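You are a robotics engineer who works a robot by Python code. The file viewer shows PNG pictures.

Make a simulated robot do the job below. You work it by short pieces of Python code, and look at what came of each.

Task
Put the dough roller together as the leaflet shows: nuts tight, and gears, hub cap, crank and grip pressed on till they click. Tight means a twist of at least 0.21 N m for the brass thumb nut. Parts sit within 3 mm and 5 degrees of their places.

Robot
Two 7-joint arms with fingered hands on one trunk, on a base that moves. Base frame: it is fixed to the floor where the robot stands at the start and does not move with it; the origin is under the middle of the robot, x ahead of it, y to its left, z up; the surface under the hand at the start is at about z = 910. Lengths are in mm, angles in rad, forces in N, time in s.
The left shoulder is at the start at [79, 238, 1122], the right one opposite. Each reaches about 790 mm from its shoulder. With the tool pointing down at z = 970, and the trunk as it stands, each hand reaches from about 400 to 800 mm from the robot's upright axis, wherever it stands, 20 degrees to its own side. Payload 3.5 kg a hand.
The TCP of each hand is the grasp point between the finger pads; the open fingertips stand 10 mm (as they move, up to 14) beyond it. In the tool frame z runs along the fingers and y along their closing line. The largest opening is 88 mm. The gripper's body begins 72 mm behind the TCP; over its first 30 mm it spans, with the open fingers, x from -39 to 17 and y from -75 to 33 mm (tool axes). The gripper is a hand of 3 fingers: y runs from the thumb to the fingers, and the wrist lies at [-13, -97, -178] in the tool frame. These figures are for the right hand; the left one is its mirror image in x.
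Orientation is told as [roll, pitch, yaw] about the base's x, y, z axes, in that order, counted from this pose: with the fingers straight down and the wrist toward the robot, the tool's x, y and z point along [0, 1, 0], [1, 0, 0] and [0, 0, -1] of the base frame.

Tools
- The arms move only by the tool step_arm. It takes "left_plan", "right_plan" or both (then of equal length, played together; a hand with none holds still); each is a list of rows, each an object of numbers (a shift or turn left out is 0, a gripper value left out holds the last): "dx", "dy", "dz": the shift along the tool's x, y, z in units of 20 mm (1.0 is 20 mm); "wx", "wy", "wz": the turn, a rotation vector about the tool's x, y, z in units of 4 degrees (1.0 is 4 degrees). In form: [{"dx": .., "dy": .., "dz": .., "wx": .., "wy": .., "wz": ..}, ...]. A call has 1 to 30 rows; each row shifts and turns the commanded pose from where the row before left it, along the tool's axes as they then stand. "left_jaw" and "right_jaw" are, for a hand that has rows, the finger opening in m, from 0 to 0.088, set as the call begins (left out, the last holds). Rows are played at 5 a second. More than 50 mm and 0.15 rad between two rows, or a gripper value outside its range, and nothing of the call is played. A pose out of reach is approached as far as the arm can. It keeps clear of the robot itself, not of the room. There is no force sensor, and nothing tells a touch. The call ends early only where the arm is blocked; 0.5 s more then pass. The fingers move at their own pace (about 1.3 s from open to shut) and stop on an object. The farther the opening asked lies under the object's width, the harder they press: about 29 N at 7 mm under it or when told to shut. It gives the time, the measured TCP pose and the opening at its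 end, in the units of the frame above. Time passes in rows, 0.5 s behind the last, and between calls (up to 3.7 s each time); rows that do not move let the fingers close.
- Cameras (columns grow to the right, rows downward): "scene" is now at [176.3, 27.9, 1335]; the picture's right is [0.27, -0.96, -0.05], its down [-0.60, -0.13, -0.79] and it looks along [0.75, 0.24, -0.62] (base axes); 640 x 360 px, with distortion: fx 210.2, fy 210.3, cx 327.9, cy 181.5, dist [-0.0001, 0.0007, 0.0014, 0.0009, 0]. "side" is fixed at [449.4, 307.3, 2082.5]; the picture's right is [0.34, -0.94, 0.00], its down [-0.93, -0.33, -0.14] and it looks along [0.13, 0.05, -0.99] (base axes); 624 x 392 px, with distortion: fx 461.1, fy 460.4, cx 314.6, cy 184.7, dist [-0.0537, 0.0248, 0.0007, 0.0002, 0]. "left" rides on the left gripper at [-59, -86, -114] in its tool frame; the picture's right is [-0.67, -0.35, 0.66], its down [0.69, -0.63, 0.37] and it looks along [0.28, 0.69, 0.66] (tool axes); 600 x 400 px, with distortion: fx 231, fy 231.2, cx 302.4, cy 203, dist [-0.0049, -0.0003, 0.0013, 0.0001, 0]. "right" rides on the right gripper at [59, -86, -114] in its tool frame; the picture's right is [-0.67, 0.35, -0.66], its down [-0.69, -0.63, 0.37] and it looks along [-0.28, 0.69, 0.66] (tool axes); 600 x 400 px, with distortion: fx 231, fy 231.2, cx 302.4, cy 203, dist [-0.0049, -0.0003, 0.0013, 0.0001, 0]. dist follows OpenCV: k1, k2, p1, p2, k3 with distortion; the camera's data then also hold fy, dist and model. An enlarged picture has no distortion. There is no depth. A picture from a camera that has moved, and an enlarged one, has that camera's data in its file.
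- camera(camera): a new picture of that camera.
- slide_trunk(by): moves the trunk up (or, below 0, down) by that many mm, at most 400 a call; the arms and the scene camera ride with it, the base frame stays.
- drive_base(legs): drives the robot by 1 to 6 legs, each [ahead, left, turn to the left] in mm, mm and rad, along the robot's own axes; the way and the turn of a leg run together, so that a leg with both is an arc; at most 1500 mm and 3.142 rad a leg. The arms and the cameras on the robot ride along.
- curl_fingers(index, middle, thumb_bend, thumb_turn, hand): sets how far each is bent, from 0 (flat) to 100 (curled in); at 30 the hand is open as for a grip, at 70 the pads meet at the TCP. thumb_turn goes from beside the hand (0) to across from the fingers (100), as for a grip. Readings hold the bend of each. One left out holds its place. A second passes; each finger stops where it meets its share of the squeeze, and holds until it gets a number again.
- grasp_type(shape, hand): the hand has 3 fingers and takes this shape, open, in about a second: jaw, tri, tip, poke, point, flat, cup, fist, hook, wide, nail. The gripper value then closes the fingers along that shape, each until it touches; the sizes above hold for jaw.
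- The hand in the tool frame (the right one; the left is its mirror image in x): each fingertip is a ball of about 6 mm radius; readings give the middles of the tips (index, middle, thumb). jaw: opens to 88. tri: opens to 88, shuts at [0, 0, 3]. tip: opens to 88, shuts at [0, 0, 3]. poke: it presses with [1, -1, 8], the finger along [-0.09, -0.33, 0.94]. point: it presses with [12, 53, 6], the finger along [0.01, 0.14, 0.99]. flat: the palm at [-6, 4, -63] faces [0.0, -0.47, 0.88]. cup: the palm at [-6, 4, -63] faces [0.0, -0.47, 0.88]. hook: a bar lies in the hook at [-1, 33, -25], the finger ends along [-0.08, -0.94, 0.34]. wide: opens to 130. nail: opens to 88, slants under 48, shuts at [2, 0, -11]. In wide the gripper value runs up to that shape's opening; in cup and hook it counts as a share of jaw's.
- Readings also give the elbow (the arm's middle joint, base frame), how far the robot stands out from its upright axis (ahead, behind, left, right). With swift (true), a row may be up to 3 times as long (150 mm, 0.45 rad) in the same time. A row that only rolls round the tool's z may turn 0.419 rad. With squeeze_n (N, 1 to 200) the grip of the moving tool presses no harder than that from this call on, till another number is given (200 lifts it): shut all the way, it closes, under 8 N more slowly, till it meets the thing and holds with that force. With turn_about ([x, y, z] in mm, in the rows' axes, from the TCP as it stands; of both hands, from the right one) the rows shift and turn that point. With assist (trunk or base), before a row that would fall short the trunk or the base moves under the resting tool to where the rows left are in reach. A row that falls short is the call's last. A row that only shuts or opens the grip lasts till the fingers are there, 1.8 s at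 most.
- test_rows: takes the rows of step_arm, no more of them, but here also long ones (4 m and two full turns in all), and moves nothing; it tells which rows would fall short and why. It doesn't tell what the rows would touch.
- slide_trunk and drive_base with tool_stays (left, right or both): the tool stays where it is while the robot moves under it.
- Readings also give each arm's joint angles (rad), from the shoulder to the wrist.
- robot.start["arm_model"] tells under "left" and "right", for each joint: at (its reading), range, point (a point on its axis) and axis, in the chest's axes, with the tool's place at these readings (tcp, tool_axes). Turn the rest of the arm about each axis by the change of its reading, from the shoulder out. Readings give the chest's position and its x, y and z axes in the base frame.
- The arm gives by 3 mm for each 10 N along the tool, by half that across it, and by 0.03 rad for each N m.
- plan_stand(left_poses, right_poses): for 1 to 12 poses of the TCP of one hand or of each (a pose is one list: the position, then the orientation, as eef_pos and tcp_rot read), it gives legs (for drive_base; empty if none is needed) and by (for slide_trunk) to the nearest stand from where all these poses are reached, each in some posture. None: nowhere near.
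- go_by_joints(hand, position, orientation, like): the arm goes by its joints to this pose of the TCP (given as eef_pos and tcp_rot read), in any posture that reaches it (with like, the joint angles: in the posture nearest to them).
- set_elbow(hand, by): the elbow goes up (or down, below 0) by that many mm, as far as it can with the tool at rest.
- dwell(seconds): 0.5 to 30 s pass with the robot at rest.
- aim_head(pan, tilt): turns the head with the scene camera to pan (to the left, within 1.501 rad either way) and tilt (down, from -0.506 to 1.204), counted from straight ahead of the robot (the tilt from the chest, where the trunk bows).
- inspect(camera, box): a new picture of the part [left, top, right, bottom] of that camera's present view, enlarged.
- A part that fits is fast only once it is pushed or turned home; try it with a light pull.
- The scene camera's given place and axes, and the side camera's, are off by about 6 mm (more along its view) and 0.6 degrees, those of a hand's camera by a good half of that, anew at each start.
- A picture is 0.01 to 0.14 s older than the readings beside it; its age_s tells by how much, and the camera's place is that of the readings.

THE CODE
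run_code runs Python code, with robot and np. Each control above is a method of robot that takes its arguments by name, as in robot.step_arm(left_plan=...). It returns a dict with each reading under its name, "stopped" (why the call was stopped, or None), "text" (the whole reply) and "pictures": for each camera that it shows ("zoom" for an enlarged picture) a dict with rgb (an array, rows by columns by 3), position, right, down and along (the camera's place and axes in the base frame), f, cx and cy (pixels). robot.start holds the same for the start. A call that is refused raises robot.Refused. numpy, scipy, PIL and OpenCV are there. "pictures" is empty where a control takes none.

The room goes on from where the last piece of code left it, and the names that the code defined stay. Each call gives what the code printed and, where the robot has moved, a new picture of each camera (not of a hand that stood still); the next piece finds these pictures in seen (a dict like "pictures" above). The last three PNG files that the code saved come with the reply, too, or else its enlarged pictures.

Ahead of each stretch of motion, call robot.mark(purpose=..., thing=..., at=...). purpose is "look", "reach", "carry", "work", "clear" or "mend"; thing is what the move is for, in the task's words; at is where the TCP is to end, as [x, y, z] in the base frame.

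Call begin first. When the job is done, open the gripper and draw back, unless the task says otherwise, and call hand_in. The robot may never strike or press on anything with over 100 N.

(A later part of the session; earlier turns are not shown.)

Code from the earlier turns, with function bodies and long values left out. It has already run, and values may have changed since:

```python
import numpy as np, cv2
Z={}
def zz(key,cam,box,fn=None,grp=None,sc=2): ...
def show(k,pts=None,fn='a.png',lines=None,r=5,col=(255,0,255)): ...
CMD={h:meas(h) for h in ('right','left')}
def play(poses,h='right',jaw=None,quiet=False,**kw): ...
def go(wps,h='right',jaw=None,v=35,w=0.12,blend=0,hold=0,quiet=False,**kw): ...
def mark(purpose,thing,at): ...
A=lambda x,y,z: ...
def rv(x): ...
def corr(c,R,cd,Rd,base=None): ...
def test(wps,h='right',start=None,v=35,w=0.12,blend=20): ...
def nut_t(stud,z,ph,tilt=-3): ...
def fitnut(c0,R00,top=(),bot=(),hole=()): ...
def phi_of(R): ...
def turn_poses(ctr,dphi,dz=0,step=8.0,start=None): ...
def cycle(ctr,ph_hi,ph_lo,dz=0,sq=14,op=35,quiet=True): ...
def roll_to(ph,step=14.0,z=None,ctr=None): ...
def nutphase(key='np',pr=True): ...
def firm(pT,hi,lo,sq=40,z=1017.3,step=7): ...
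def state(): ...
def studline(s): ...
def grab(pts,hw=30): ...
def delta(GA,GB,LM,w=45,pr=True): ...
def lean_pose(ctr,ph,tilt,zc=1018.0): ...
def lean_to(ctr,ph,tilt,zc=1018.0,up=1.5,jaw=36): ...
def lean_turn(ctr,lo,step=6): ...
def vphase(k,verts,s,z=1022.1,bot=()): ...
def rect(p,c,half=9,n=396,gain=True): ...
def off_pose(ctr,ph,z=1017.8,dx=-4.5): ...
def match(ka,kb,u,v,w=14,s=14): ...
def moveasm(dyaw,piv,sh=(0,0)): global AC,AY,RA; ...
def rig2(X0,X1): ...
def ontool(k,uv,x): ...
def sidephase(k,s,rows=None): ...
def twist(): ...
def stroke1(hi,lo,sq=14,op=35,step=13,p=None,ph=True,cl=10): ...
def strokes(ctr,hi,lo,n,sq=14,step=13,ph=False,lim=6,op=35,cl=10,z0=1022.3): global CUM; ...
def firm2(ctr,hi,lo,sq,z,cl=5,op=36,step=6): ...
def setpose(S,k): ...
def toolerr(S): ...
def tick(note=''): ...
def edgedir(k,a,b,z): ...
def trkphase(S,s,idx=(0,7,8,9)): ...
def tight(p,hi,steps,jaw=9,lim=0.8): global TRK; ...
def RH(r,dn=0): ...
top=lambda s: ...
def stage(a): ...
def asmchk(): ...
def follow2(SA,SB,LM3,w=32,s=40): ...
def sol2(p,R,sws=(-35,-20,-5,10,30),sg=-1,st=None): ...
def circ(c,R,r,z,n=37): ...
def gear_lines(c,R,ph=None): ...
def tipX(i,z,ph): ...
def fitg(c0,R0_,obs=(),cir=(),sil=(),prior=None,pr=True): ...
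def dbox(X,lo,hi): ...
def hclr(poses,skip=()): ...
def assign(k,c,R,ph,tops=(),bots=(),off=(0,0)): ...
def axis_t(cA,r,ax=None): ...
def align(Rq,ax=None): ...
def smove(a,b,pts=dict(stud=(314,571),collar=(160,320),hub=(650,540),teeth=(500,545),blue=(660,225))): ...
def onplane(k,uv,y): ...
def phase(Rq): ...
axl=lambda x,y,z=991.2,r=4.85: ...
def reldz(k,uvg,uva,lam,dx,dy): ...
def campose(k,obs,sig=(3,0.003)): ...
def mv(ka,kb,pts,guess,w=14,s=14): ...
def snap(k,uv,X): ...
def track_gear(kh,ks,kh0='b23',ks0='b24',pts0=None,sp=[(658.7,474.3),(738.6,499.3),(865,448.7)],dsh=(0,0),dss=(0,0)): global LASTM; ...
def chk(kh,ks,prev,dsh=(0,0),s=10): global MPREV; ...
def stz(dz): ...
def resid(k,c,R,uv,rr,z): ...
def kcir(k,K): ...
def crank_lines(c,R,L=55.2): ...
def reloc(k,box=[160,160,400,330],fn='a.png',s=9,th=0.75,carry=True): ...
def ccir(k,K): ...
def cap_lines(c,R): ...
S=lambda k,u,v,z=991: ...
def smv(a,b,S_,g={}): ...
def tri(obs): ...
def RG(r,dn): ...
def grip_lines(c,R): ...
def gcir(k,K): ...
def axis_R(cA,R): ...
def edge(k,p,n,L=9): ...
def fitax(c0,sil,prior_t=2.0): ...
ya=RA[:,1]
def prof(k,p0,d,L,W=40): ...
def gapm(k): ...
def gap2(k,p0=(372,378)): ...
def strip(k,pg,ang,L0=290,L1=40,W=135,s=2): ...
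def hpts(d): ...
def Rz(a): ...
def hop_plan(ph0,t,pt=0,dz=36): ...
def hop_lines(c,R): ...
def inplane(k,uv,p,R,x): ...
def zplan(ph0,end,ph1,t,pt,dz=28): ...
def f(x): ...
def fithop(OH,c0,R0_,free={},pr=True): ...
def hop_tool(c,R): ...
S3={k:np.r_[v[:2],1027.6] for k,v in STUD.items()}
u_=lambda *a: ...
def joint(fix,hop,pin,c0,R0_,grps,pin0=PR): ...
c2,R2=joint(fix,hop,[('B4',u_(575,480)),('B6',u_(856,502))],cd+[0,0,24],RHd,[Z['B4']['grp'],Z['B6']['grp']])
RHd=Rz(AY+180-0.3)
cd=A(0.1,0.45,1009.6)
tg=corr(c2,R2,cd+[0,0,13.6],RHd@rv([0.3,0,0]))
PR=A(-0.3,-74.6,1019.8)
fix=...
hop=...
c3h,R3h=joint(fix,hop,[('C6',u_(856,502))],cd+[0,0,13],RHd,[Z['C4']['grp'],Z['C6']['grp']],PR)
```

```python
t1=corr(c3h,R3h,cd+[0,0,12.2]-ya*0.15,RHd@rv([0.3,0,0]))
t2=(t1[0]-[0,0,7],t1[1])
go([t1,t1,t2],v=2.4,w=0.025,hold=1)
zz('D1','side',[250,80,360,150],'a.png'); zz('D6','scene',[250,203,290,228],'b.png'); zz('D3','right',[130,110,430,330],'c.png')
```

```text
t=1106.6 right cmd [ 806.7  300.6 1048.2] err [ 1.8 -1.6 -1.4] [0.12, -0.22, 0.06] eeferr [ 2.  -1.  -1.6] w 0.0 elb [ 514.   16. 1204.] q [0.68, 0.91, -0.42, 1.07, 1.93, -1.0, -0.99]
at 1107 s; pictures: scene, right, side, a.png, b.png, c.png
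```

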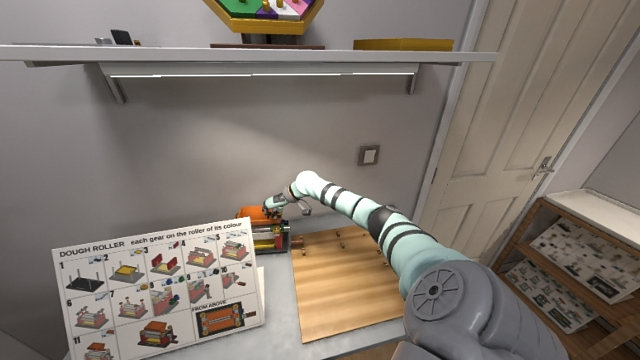

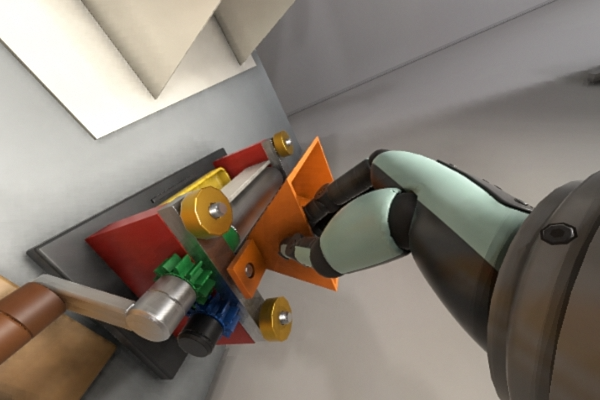

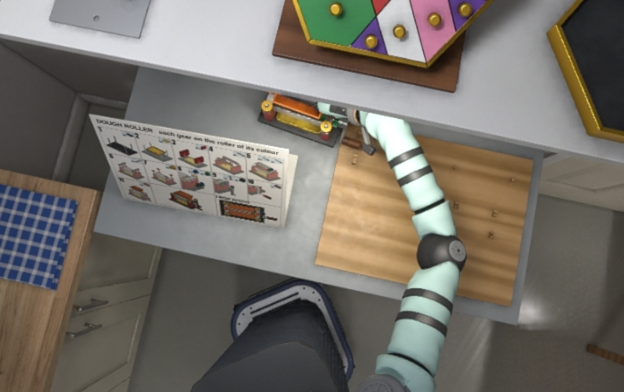

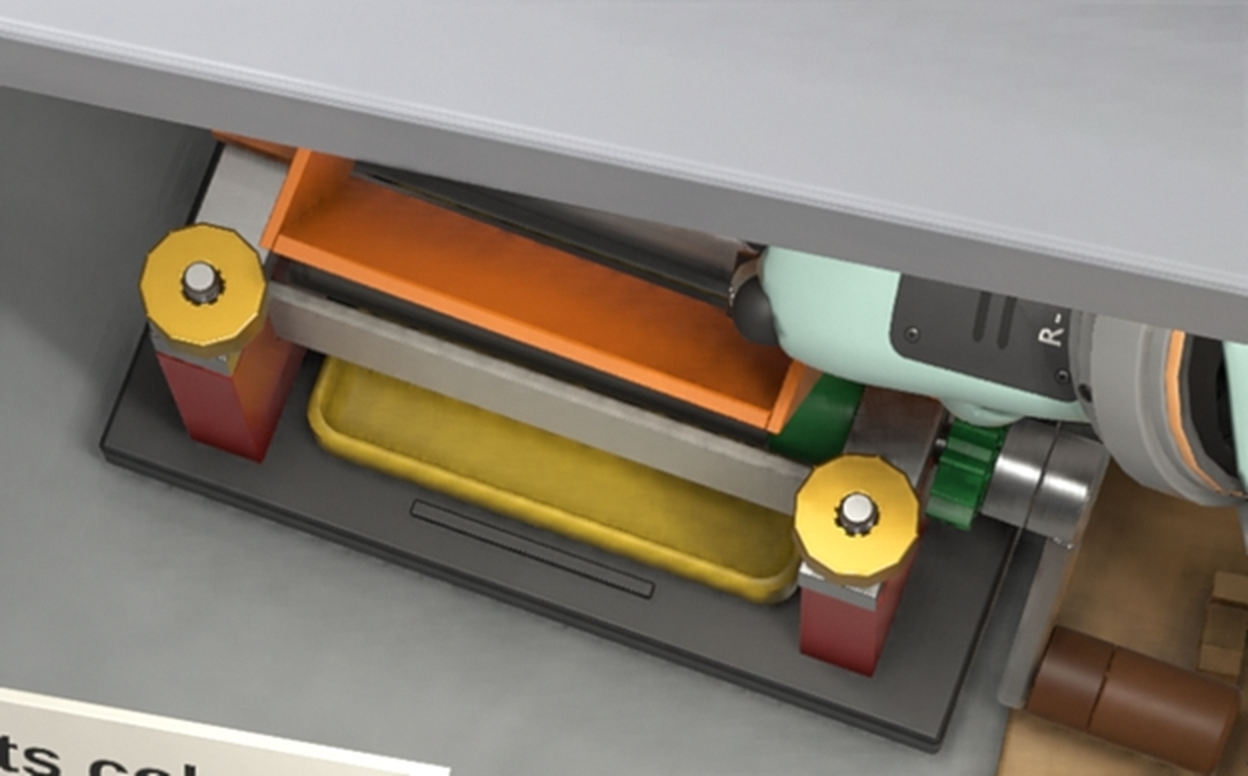

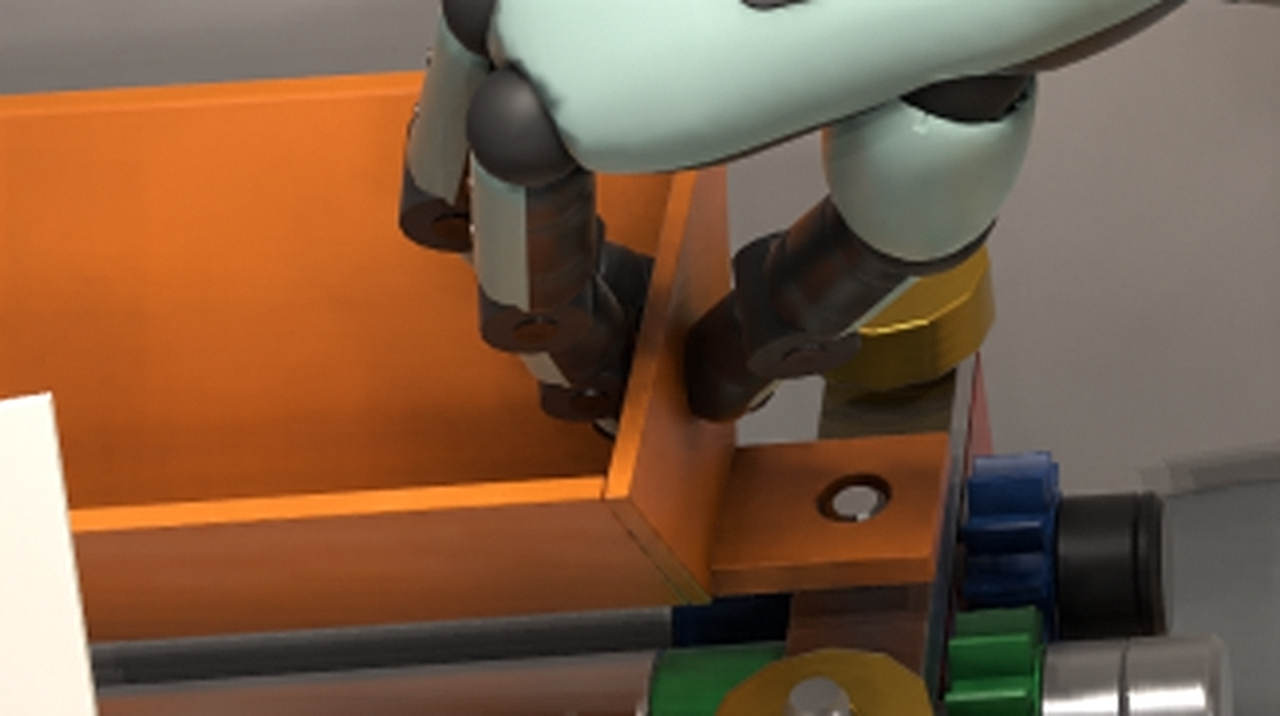

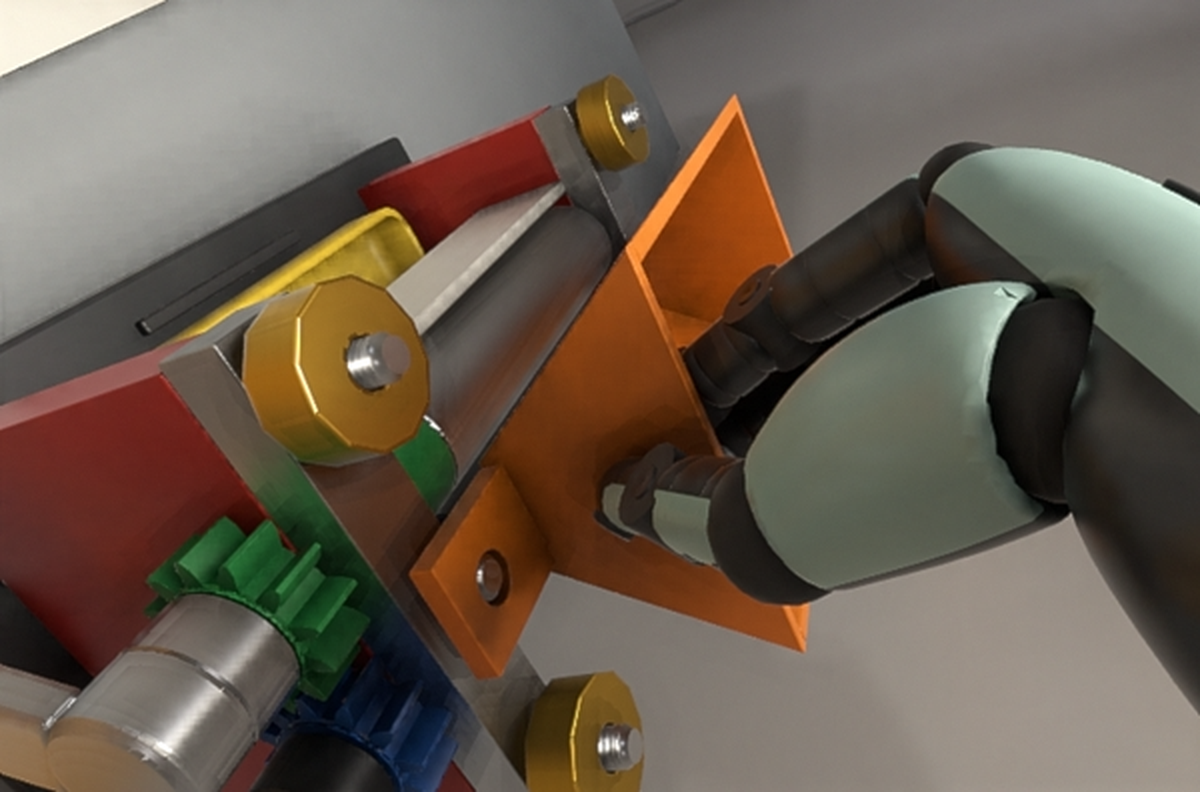

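```python
t3=(t2[0]-[0,0,6.0],t2[1])
go([t3],v=3,hold=1)
zz('E1','side',[250,80,360,150],'a.png'); zz('E6','scene',[250,203,290,228],'b.png'); zz('E3','right',[130,110,430,330],'c.png')
```

```text
t=1108.1 right cmd [ 806.7  300.6 1042.2] err [ 2.8 -0.3 -2.4] [0.11, -0.25, 0.01] eeferr [ 1.2 -0.9 -2.1] w 0.0 elb [ 513.   15. 1201.] q [0.67, 0.9, -0.42, 1.06, 1.92, -1.0, -1.0]
at 1108 s; pictures: scene, right, side, a.png, b.png, c.png
```

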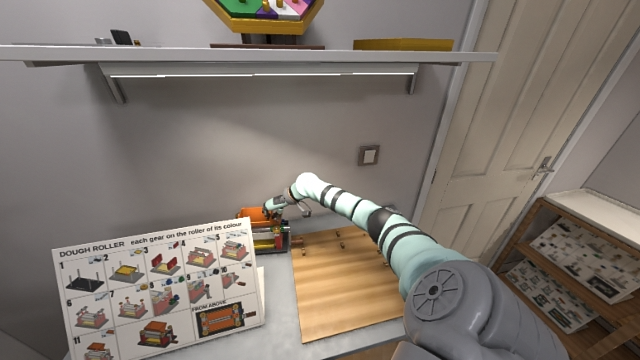

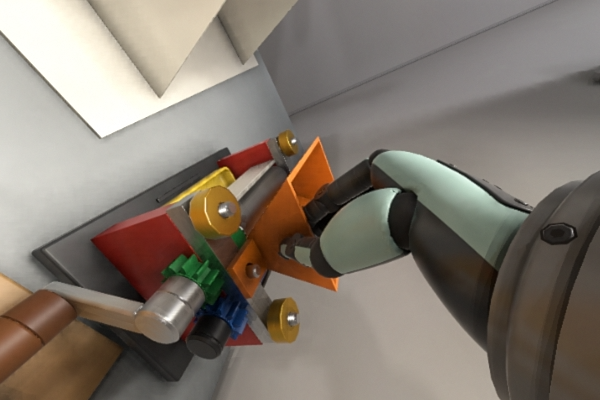

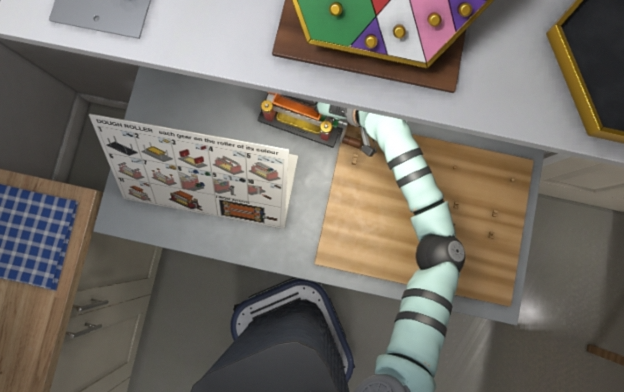

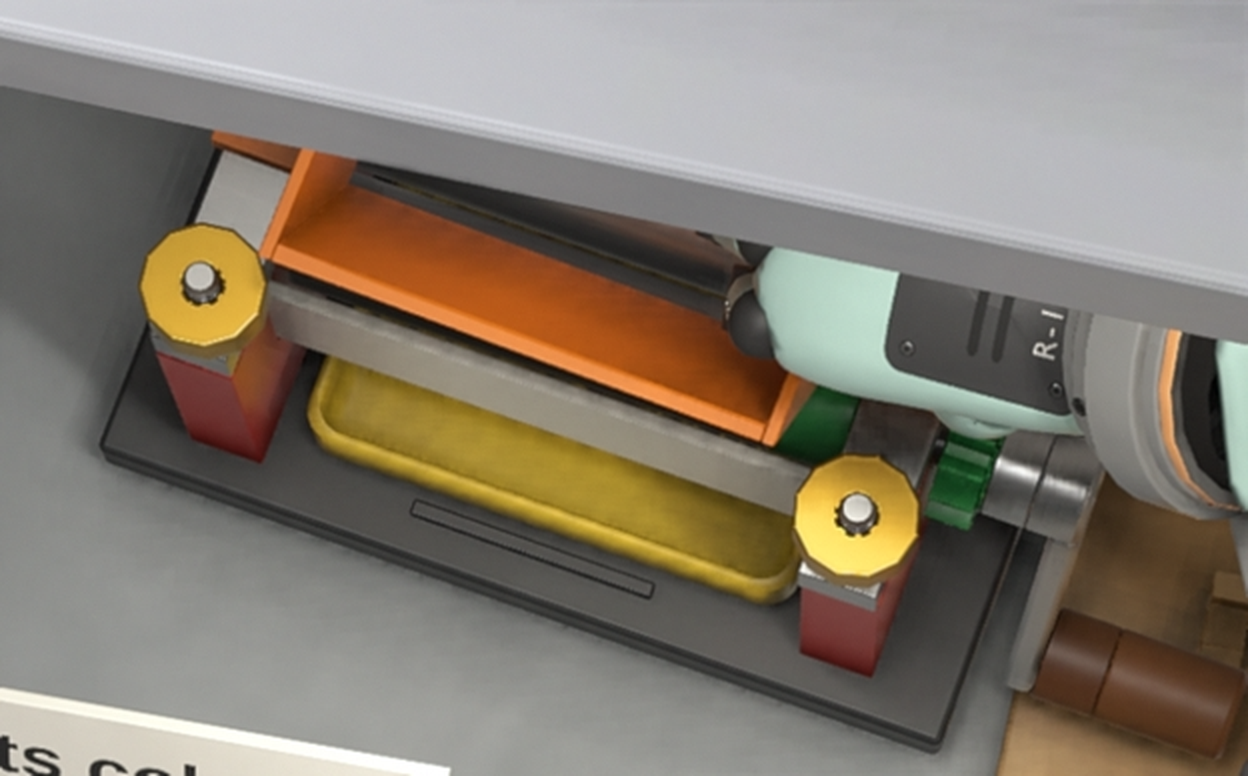

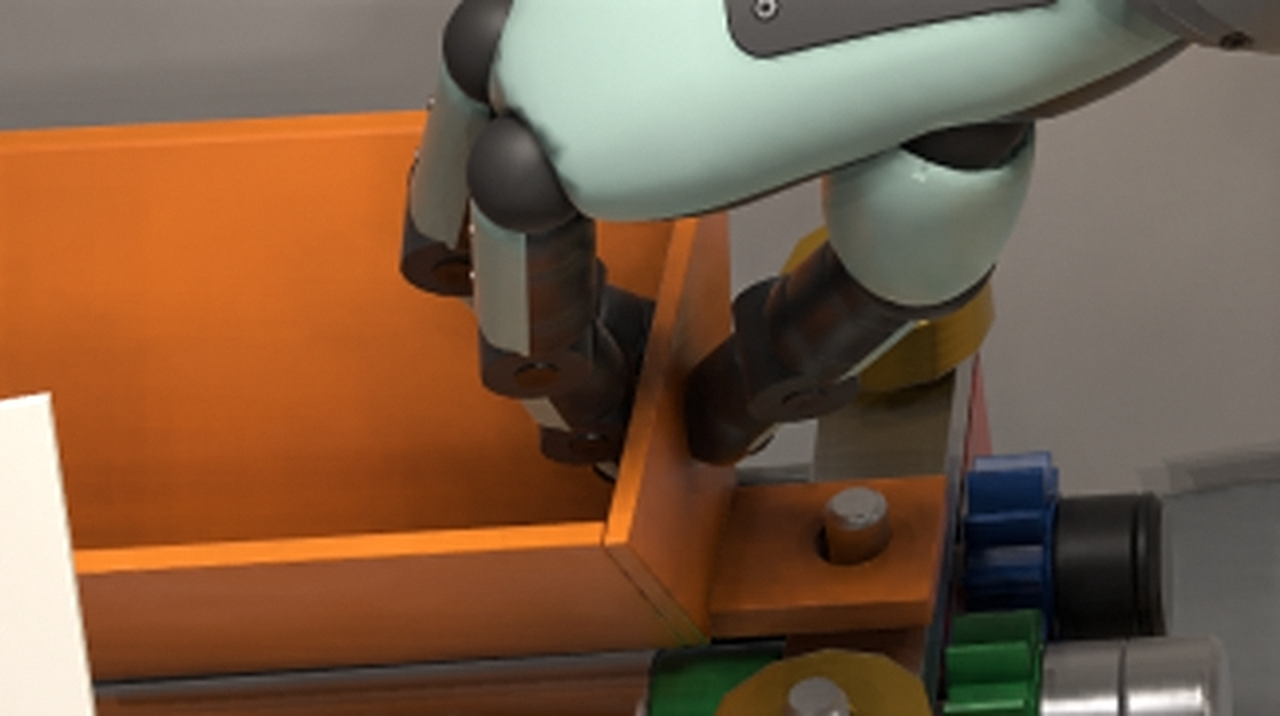

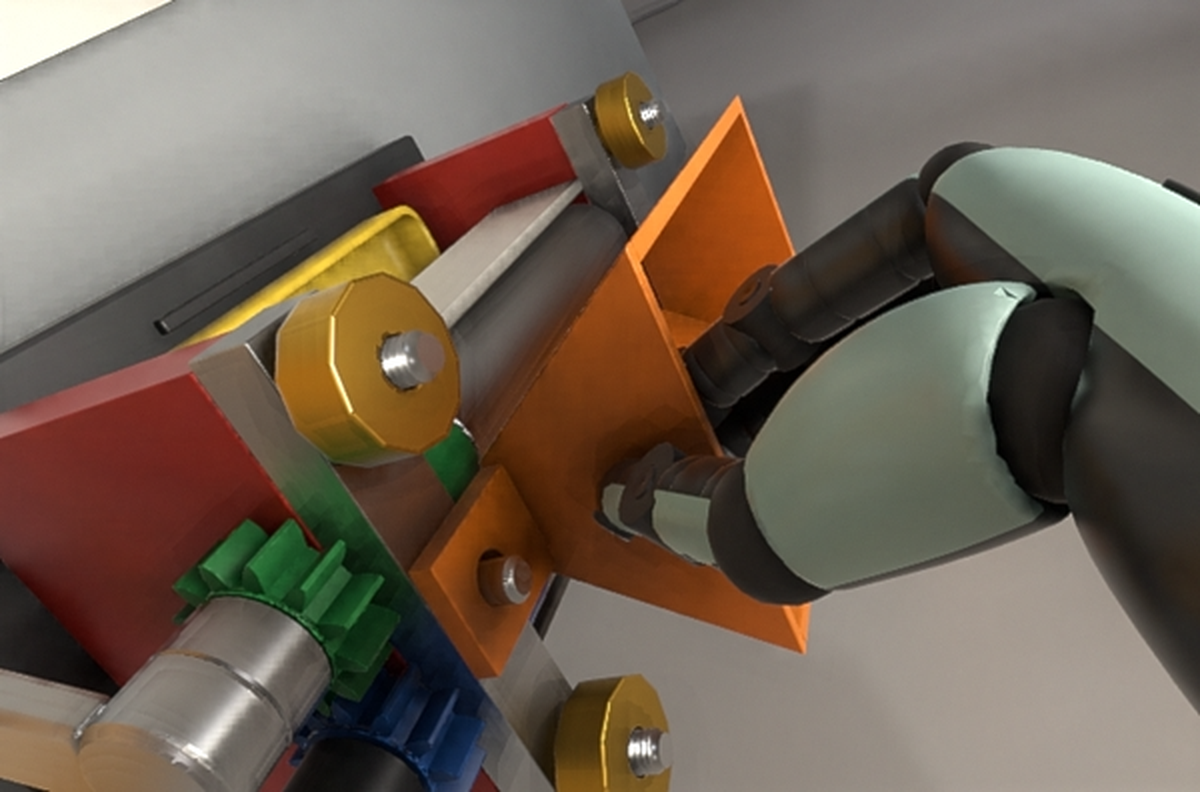

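```python
p0,R0c=CMD['right']
end=(np.array([730,120,1130.]),Rz(-15)@R0c)
mark('clear','hopper',end[0])
c1_=(p0,R0c); c2_=(p0+[0,0,2],R0c); c3_=(p0+[-2,0,14],R0c); c4_=(p0+[-6,-2,40],R0c)
test([c4_,(p0+[-20,-45,75],R0c),end])
play([c1_,c1_,c2_,c3_,c4_],jaw=26,quiet=True)
zz('F1','side',[250,80,360,150],'a.png'); zz('F2','scene',[225,190,305,250],'b.png'); zz('F3','right',[100,110,430,330],'c.png')
```

```text
9 rows: every row is in reach | hand clr 106
    k 0.0 e0.00 st0.19 c106 [-0.1, 1.5, 0.0, 1.7, 2.0, -0.7, -0.7]
    k 0.1 e0.00 st0.18 c106 [-0.1, 1.4, 0.1, 1.7, 1.9, -0.8, -0.6]
    k 0.3 e0.00 st0.15 c106 [-0.1, 1.3, 0.2, 1.7, 1.9, -1.0, -0.5]
at 1111 s; pictures: scene, right, side, a.png, b.png, c.png
```

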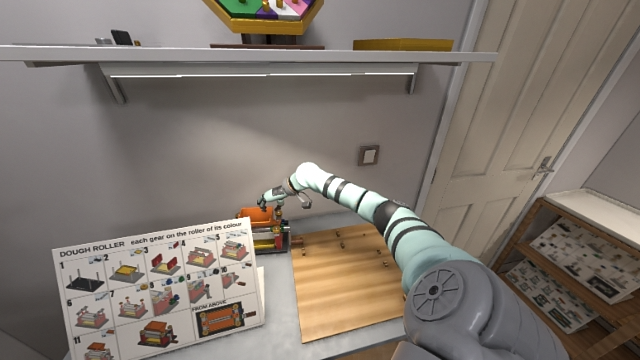

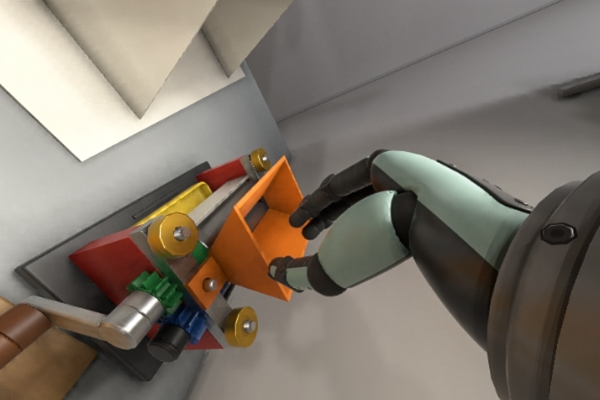

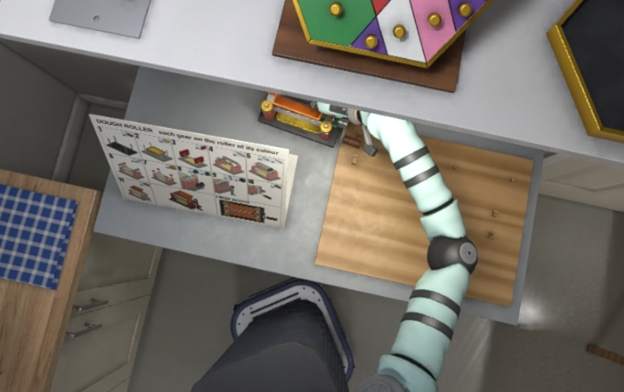

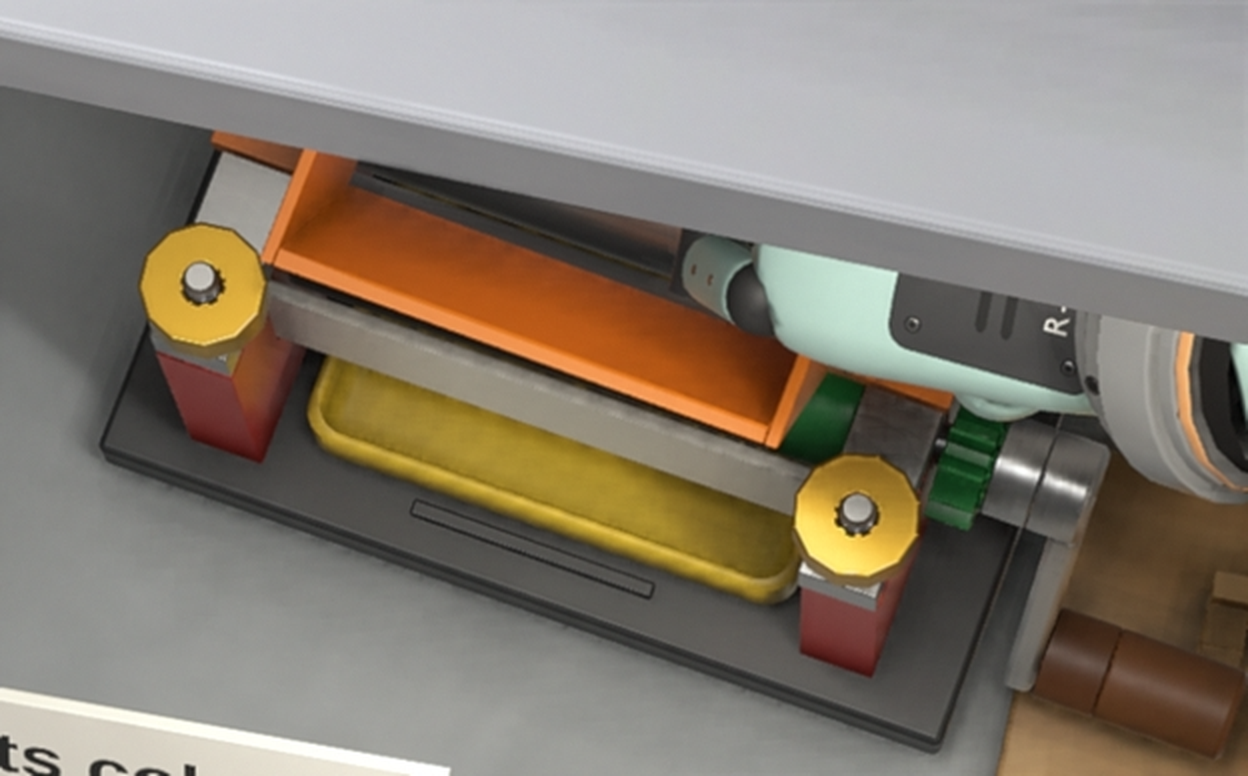

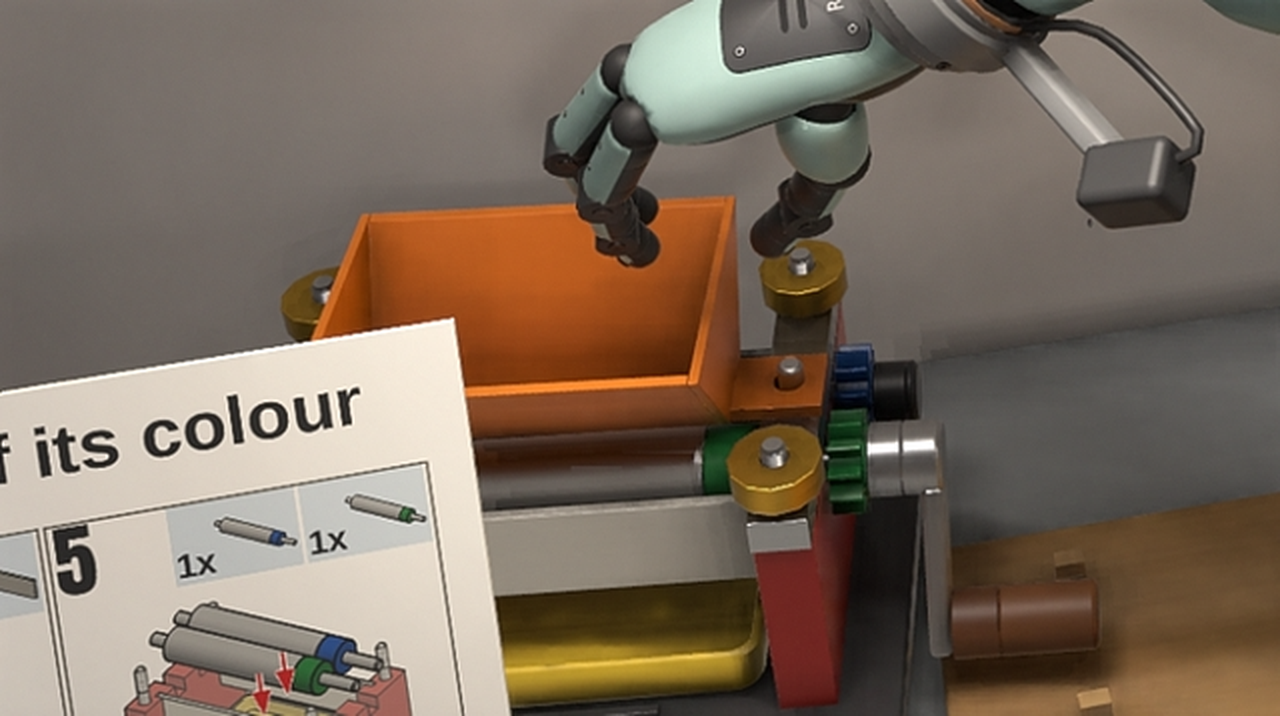

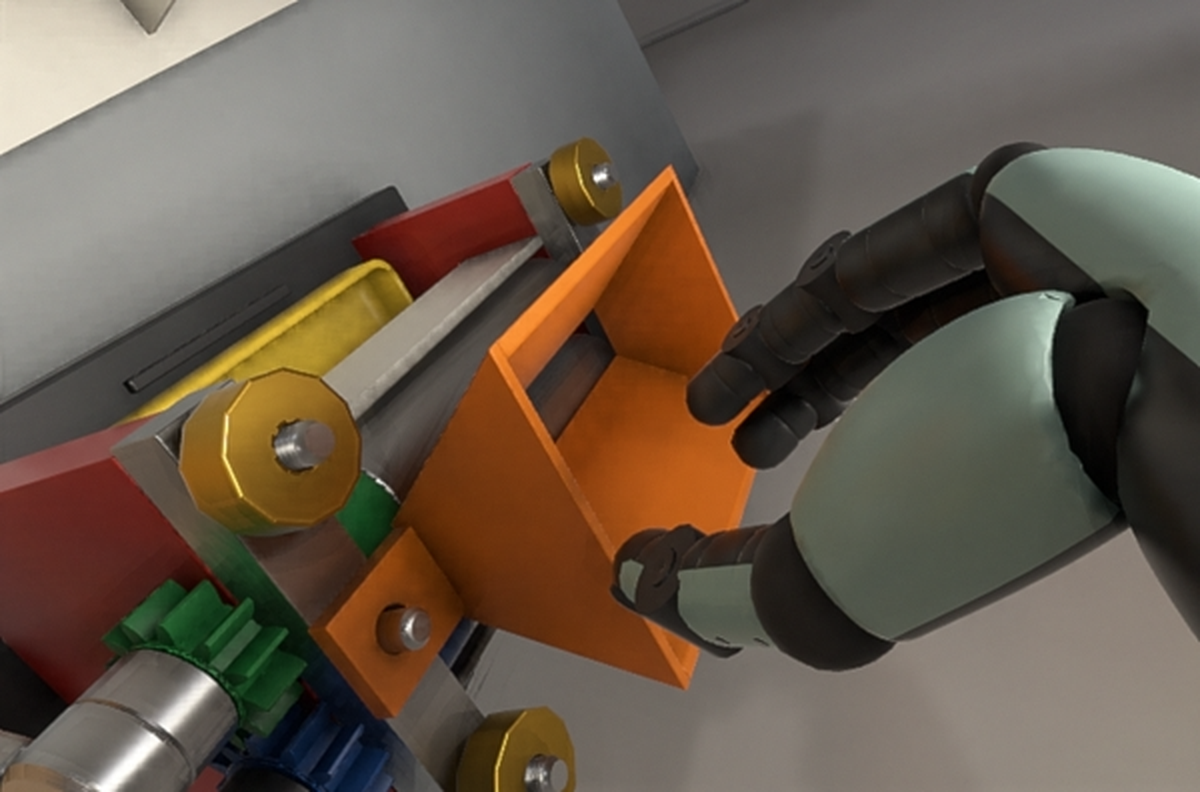

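```python
fix=[('F3',u_(319,439),S3['FR']),('F3',u_(557,776),S3['RR']),('F3',u_(608,174),S3['FL']),('F2',u_(801,254),S3['RR']),('F2',u_(772,444),S3['FR']),('F2',u_(322,281),S3['RL'])]
hop={'F3':dict(nr=(670,165),fr=(489,349),fl=(686,690),tfr=(325,628),tfl=(397,716)),'F1':dict(nr=(260,263),fr=(778,449)),'F2':dict(nl=(363,215),fl=(735,197),fr=(698,385))}
c4h,R4h=joint(fix,hop,[('F3',u_(416,625)),('F2',u_(790,364))],cd,RHd,[Z['F3']['grp'],Z['F2']['grp']],PR)
go([(p0+[-20,-45,75],R0c),end],v=35,w=0.1,blend=25,jaw=80)
zz('G1','side',[250,80,380,162],'a.png'); zz('G2','scene',[225,195,315,255],'b.png'); zz('G3','scene',[45,210,275,360],'c.png')
```

```text
res [-1.0, 2.0, -0.0, -1.0, 4.0, -0.0, -0.0, -0.0, 2.0, 1.0, 1.0, 1.0, -1.0, -1.0, -1.0, 0.0, -0.0, -2.0, 1.0, -1.0, -2.0, 0.0, 3.0, 0.0, -1.0, -1.0, -0.0, -1.0, -1.0, -1.0, -0.0, -1.0, 2.0, 2.0, -1.0, 1.0] 
sd [0.4, 0.36, 0.46, 0.31, 0.33, 0.19] cam [0.0, 1.6, -0.4, 2.5, 3.3, -0.2, -0.1, -0.2, 0.2, 0.1, -0.3, -0.9] pin [  -0.6  -74.6 1019.7]
centre [  -0.1    0.8 1009.4] ZXY [-0.15, -0.31, 0.1] holes(bottom) R [  -0.7  -74.1 1009. ] L [   0.5   75.6 1009.8]
t=1112.7 right cmd [ 730.  120. 1130.] err [ 5.2 -1.  -0.5] [-0.12, -0.1, 0.29] eeferr [ 2.3 -2.4  0.1] w 80.7 elb [ 424. -166. 1306.] q [-0.14, 1.51, 0.04, 1.73, 2.03, -0.7, -0.69]
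at 1113 s; pictures: scene, right, side, a.png, b.png, c.png
```

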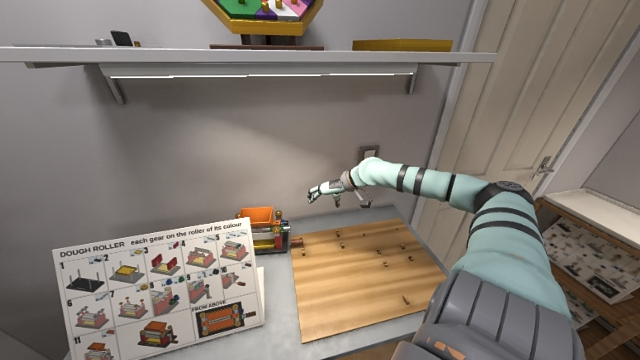

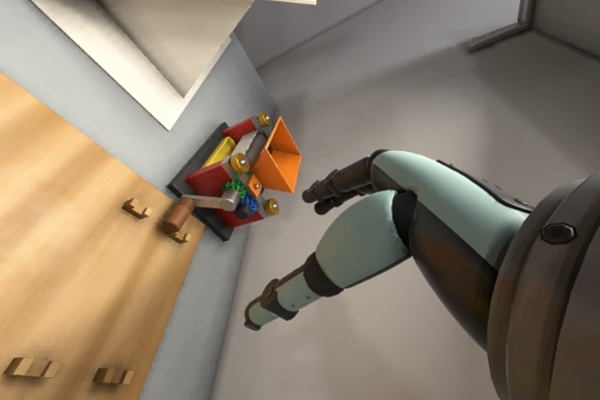

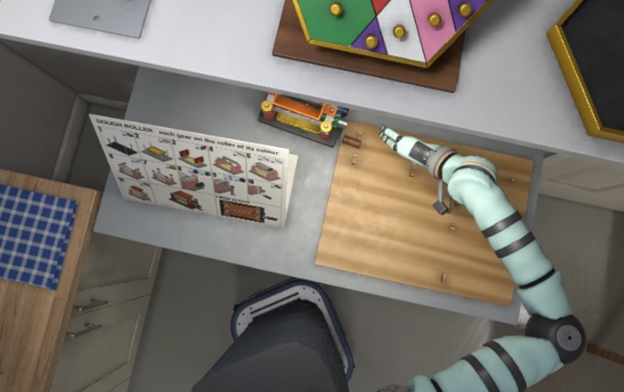

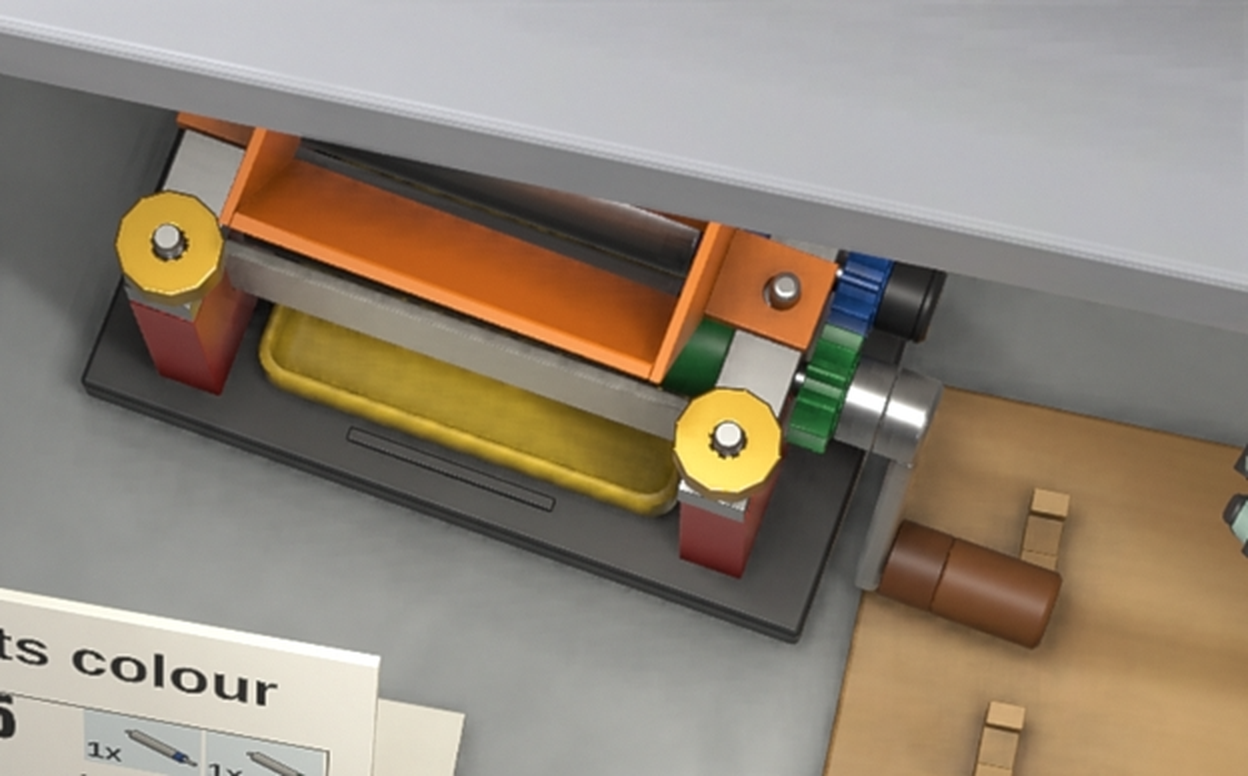

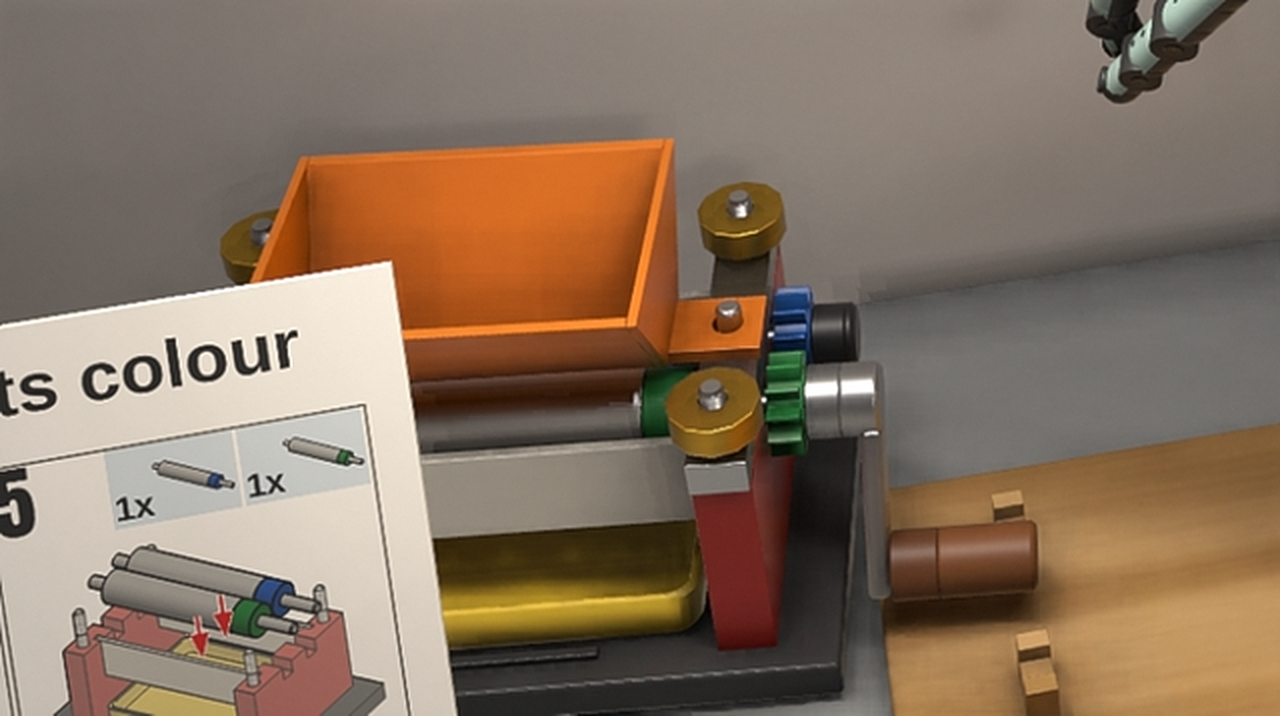

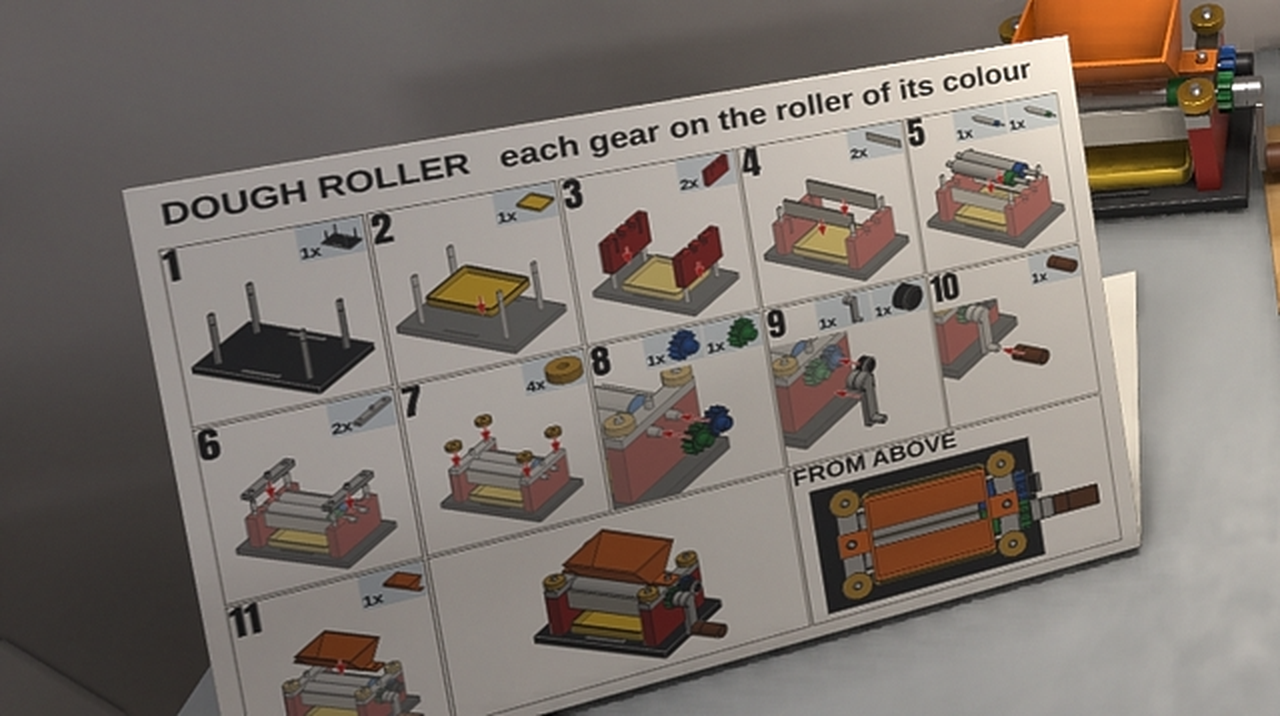

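Request:
hand_in()

```text
Handed in.
```

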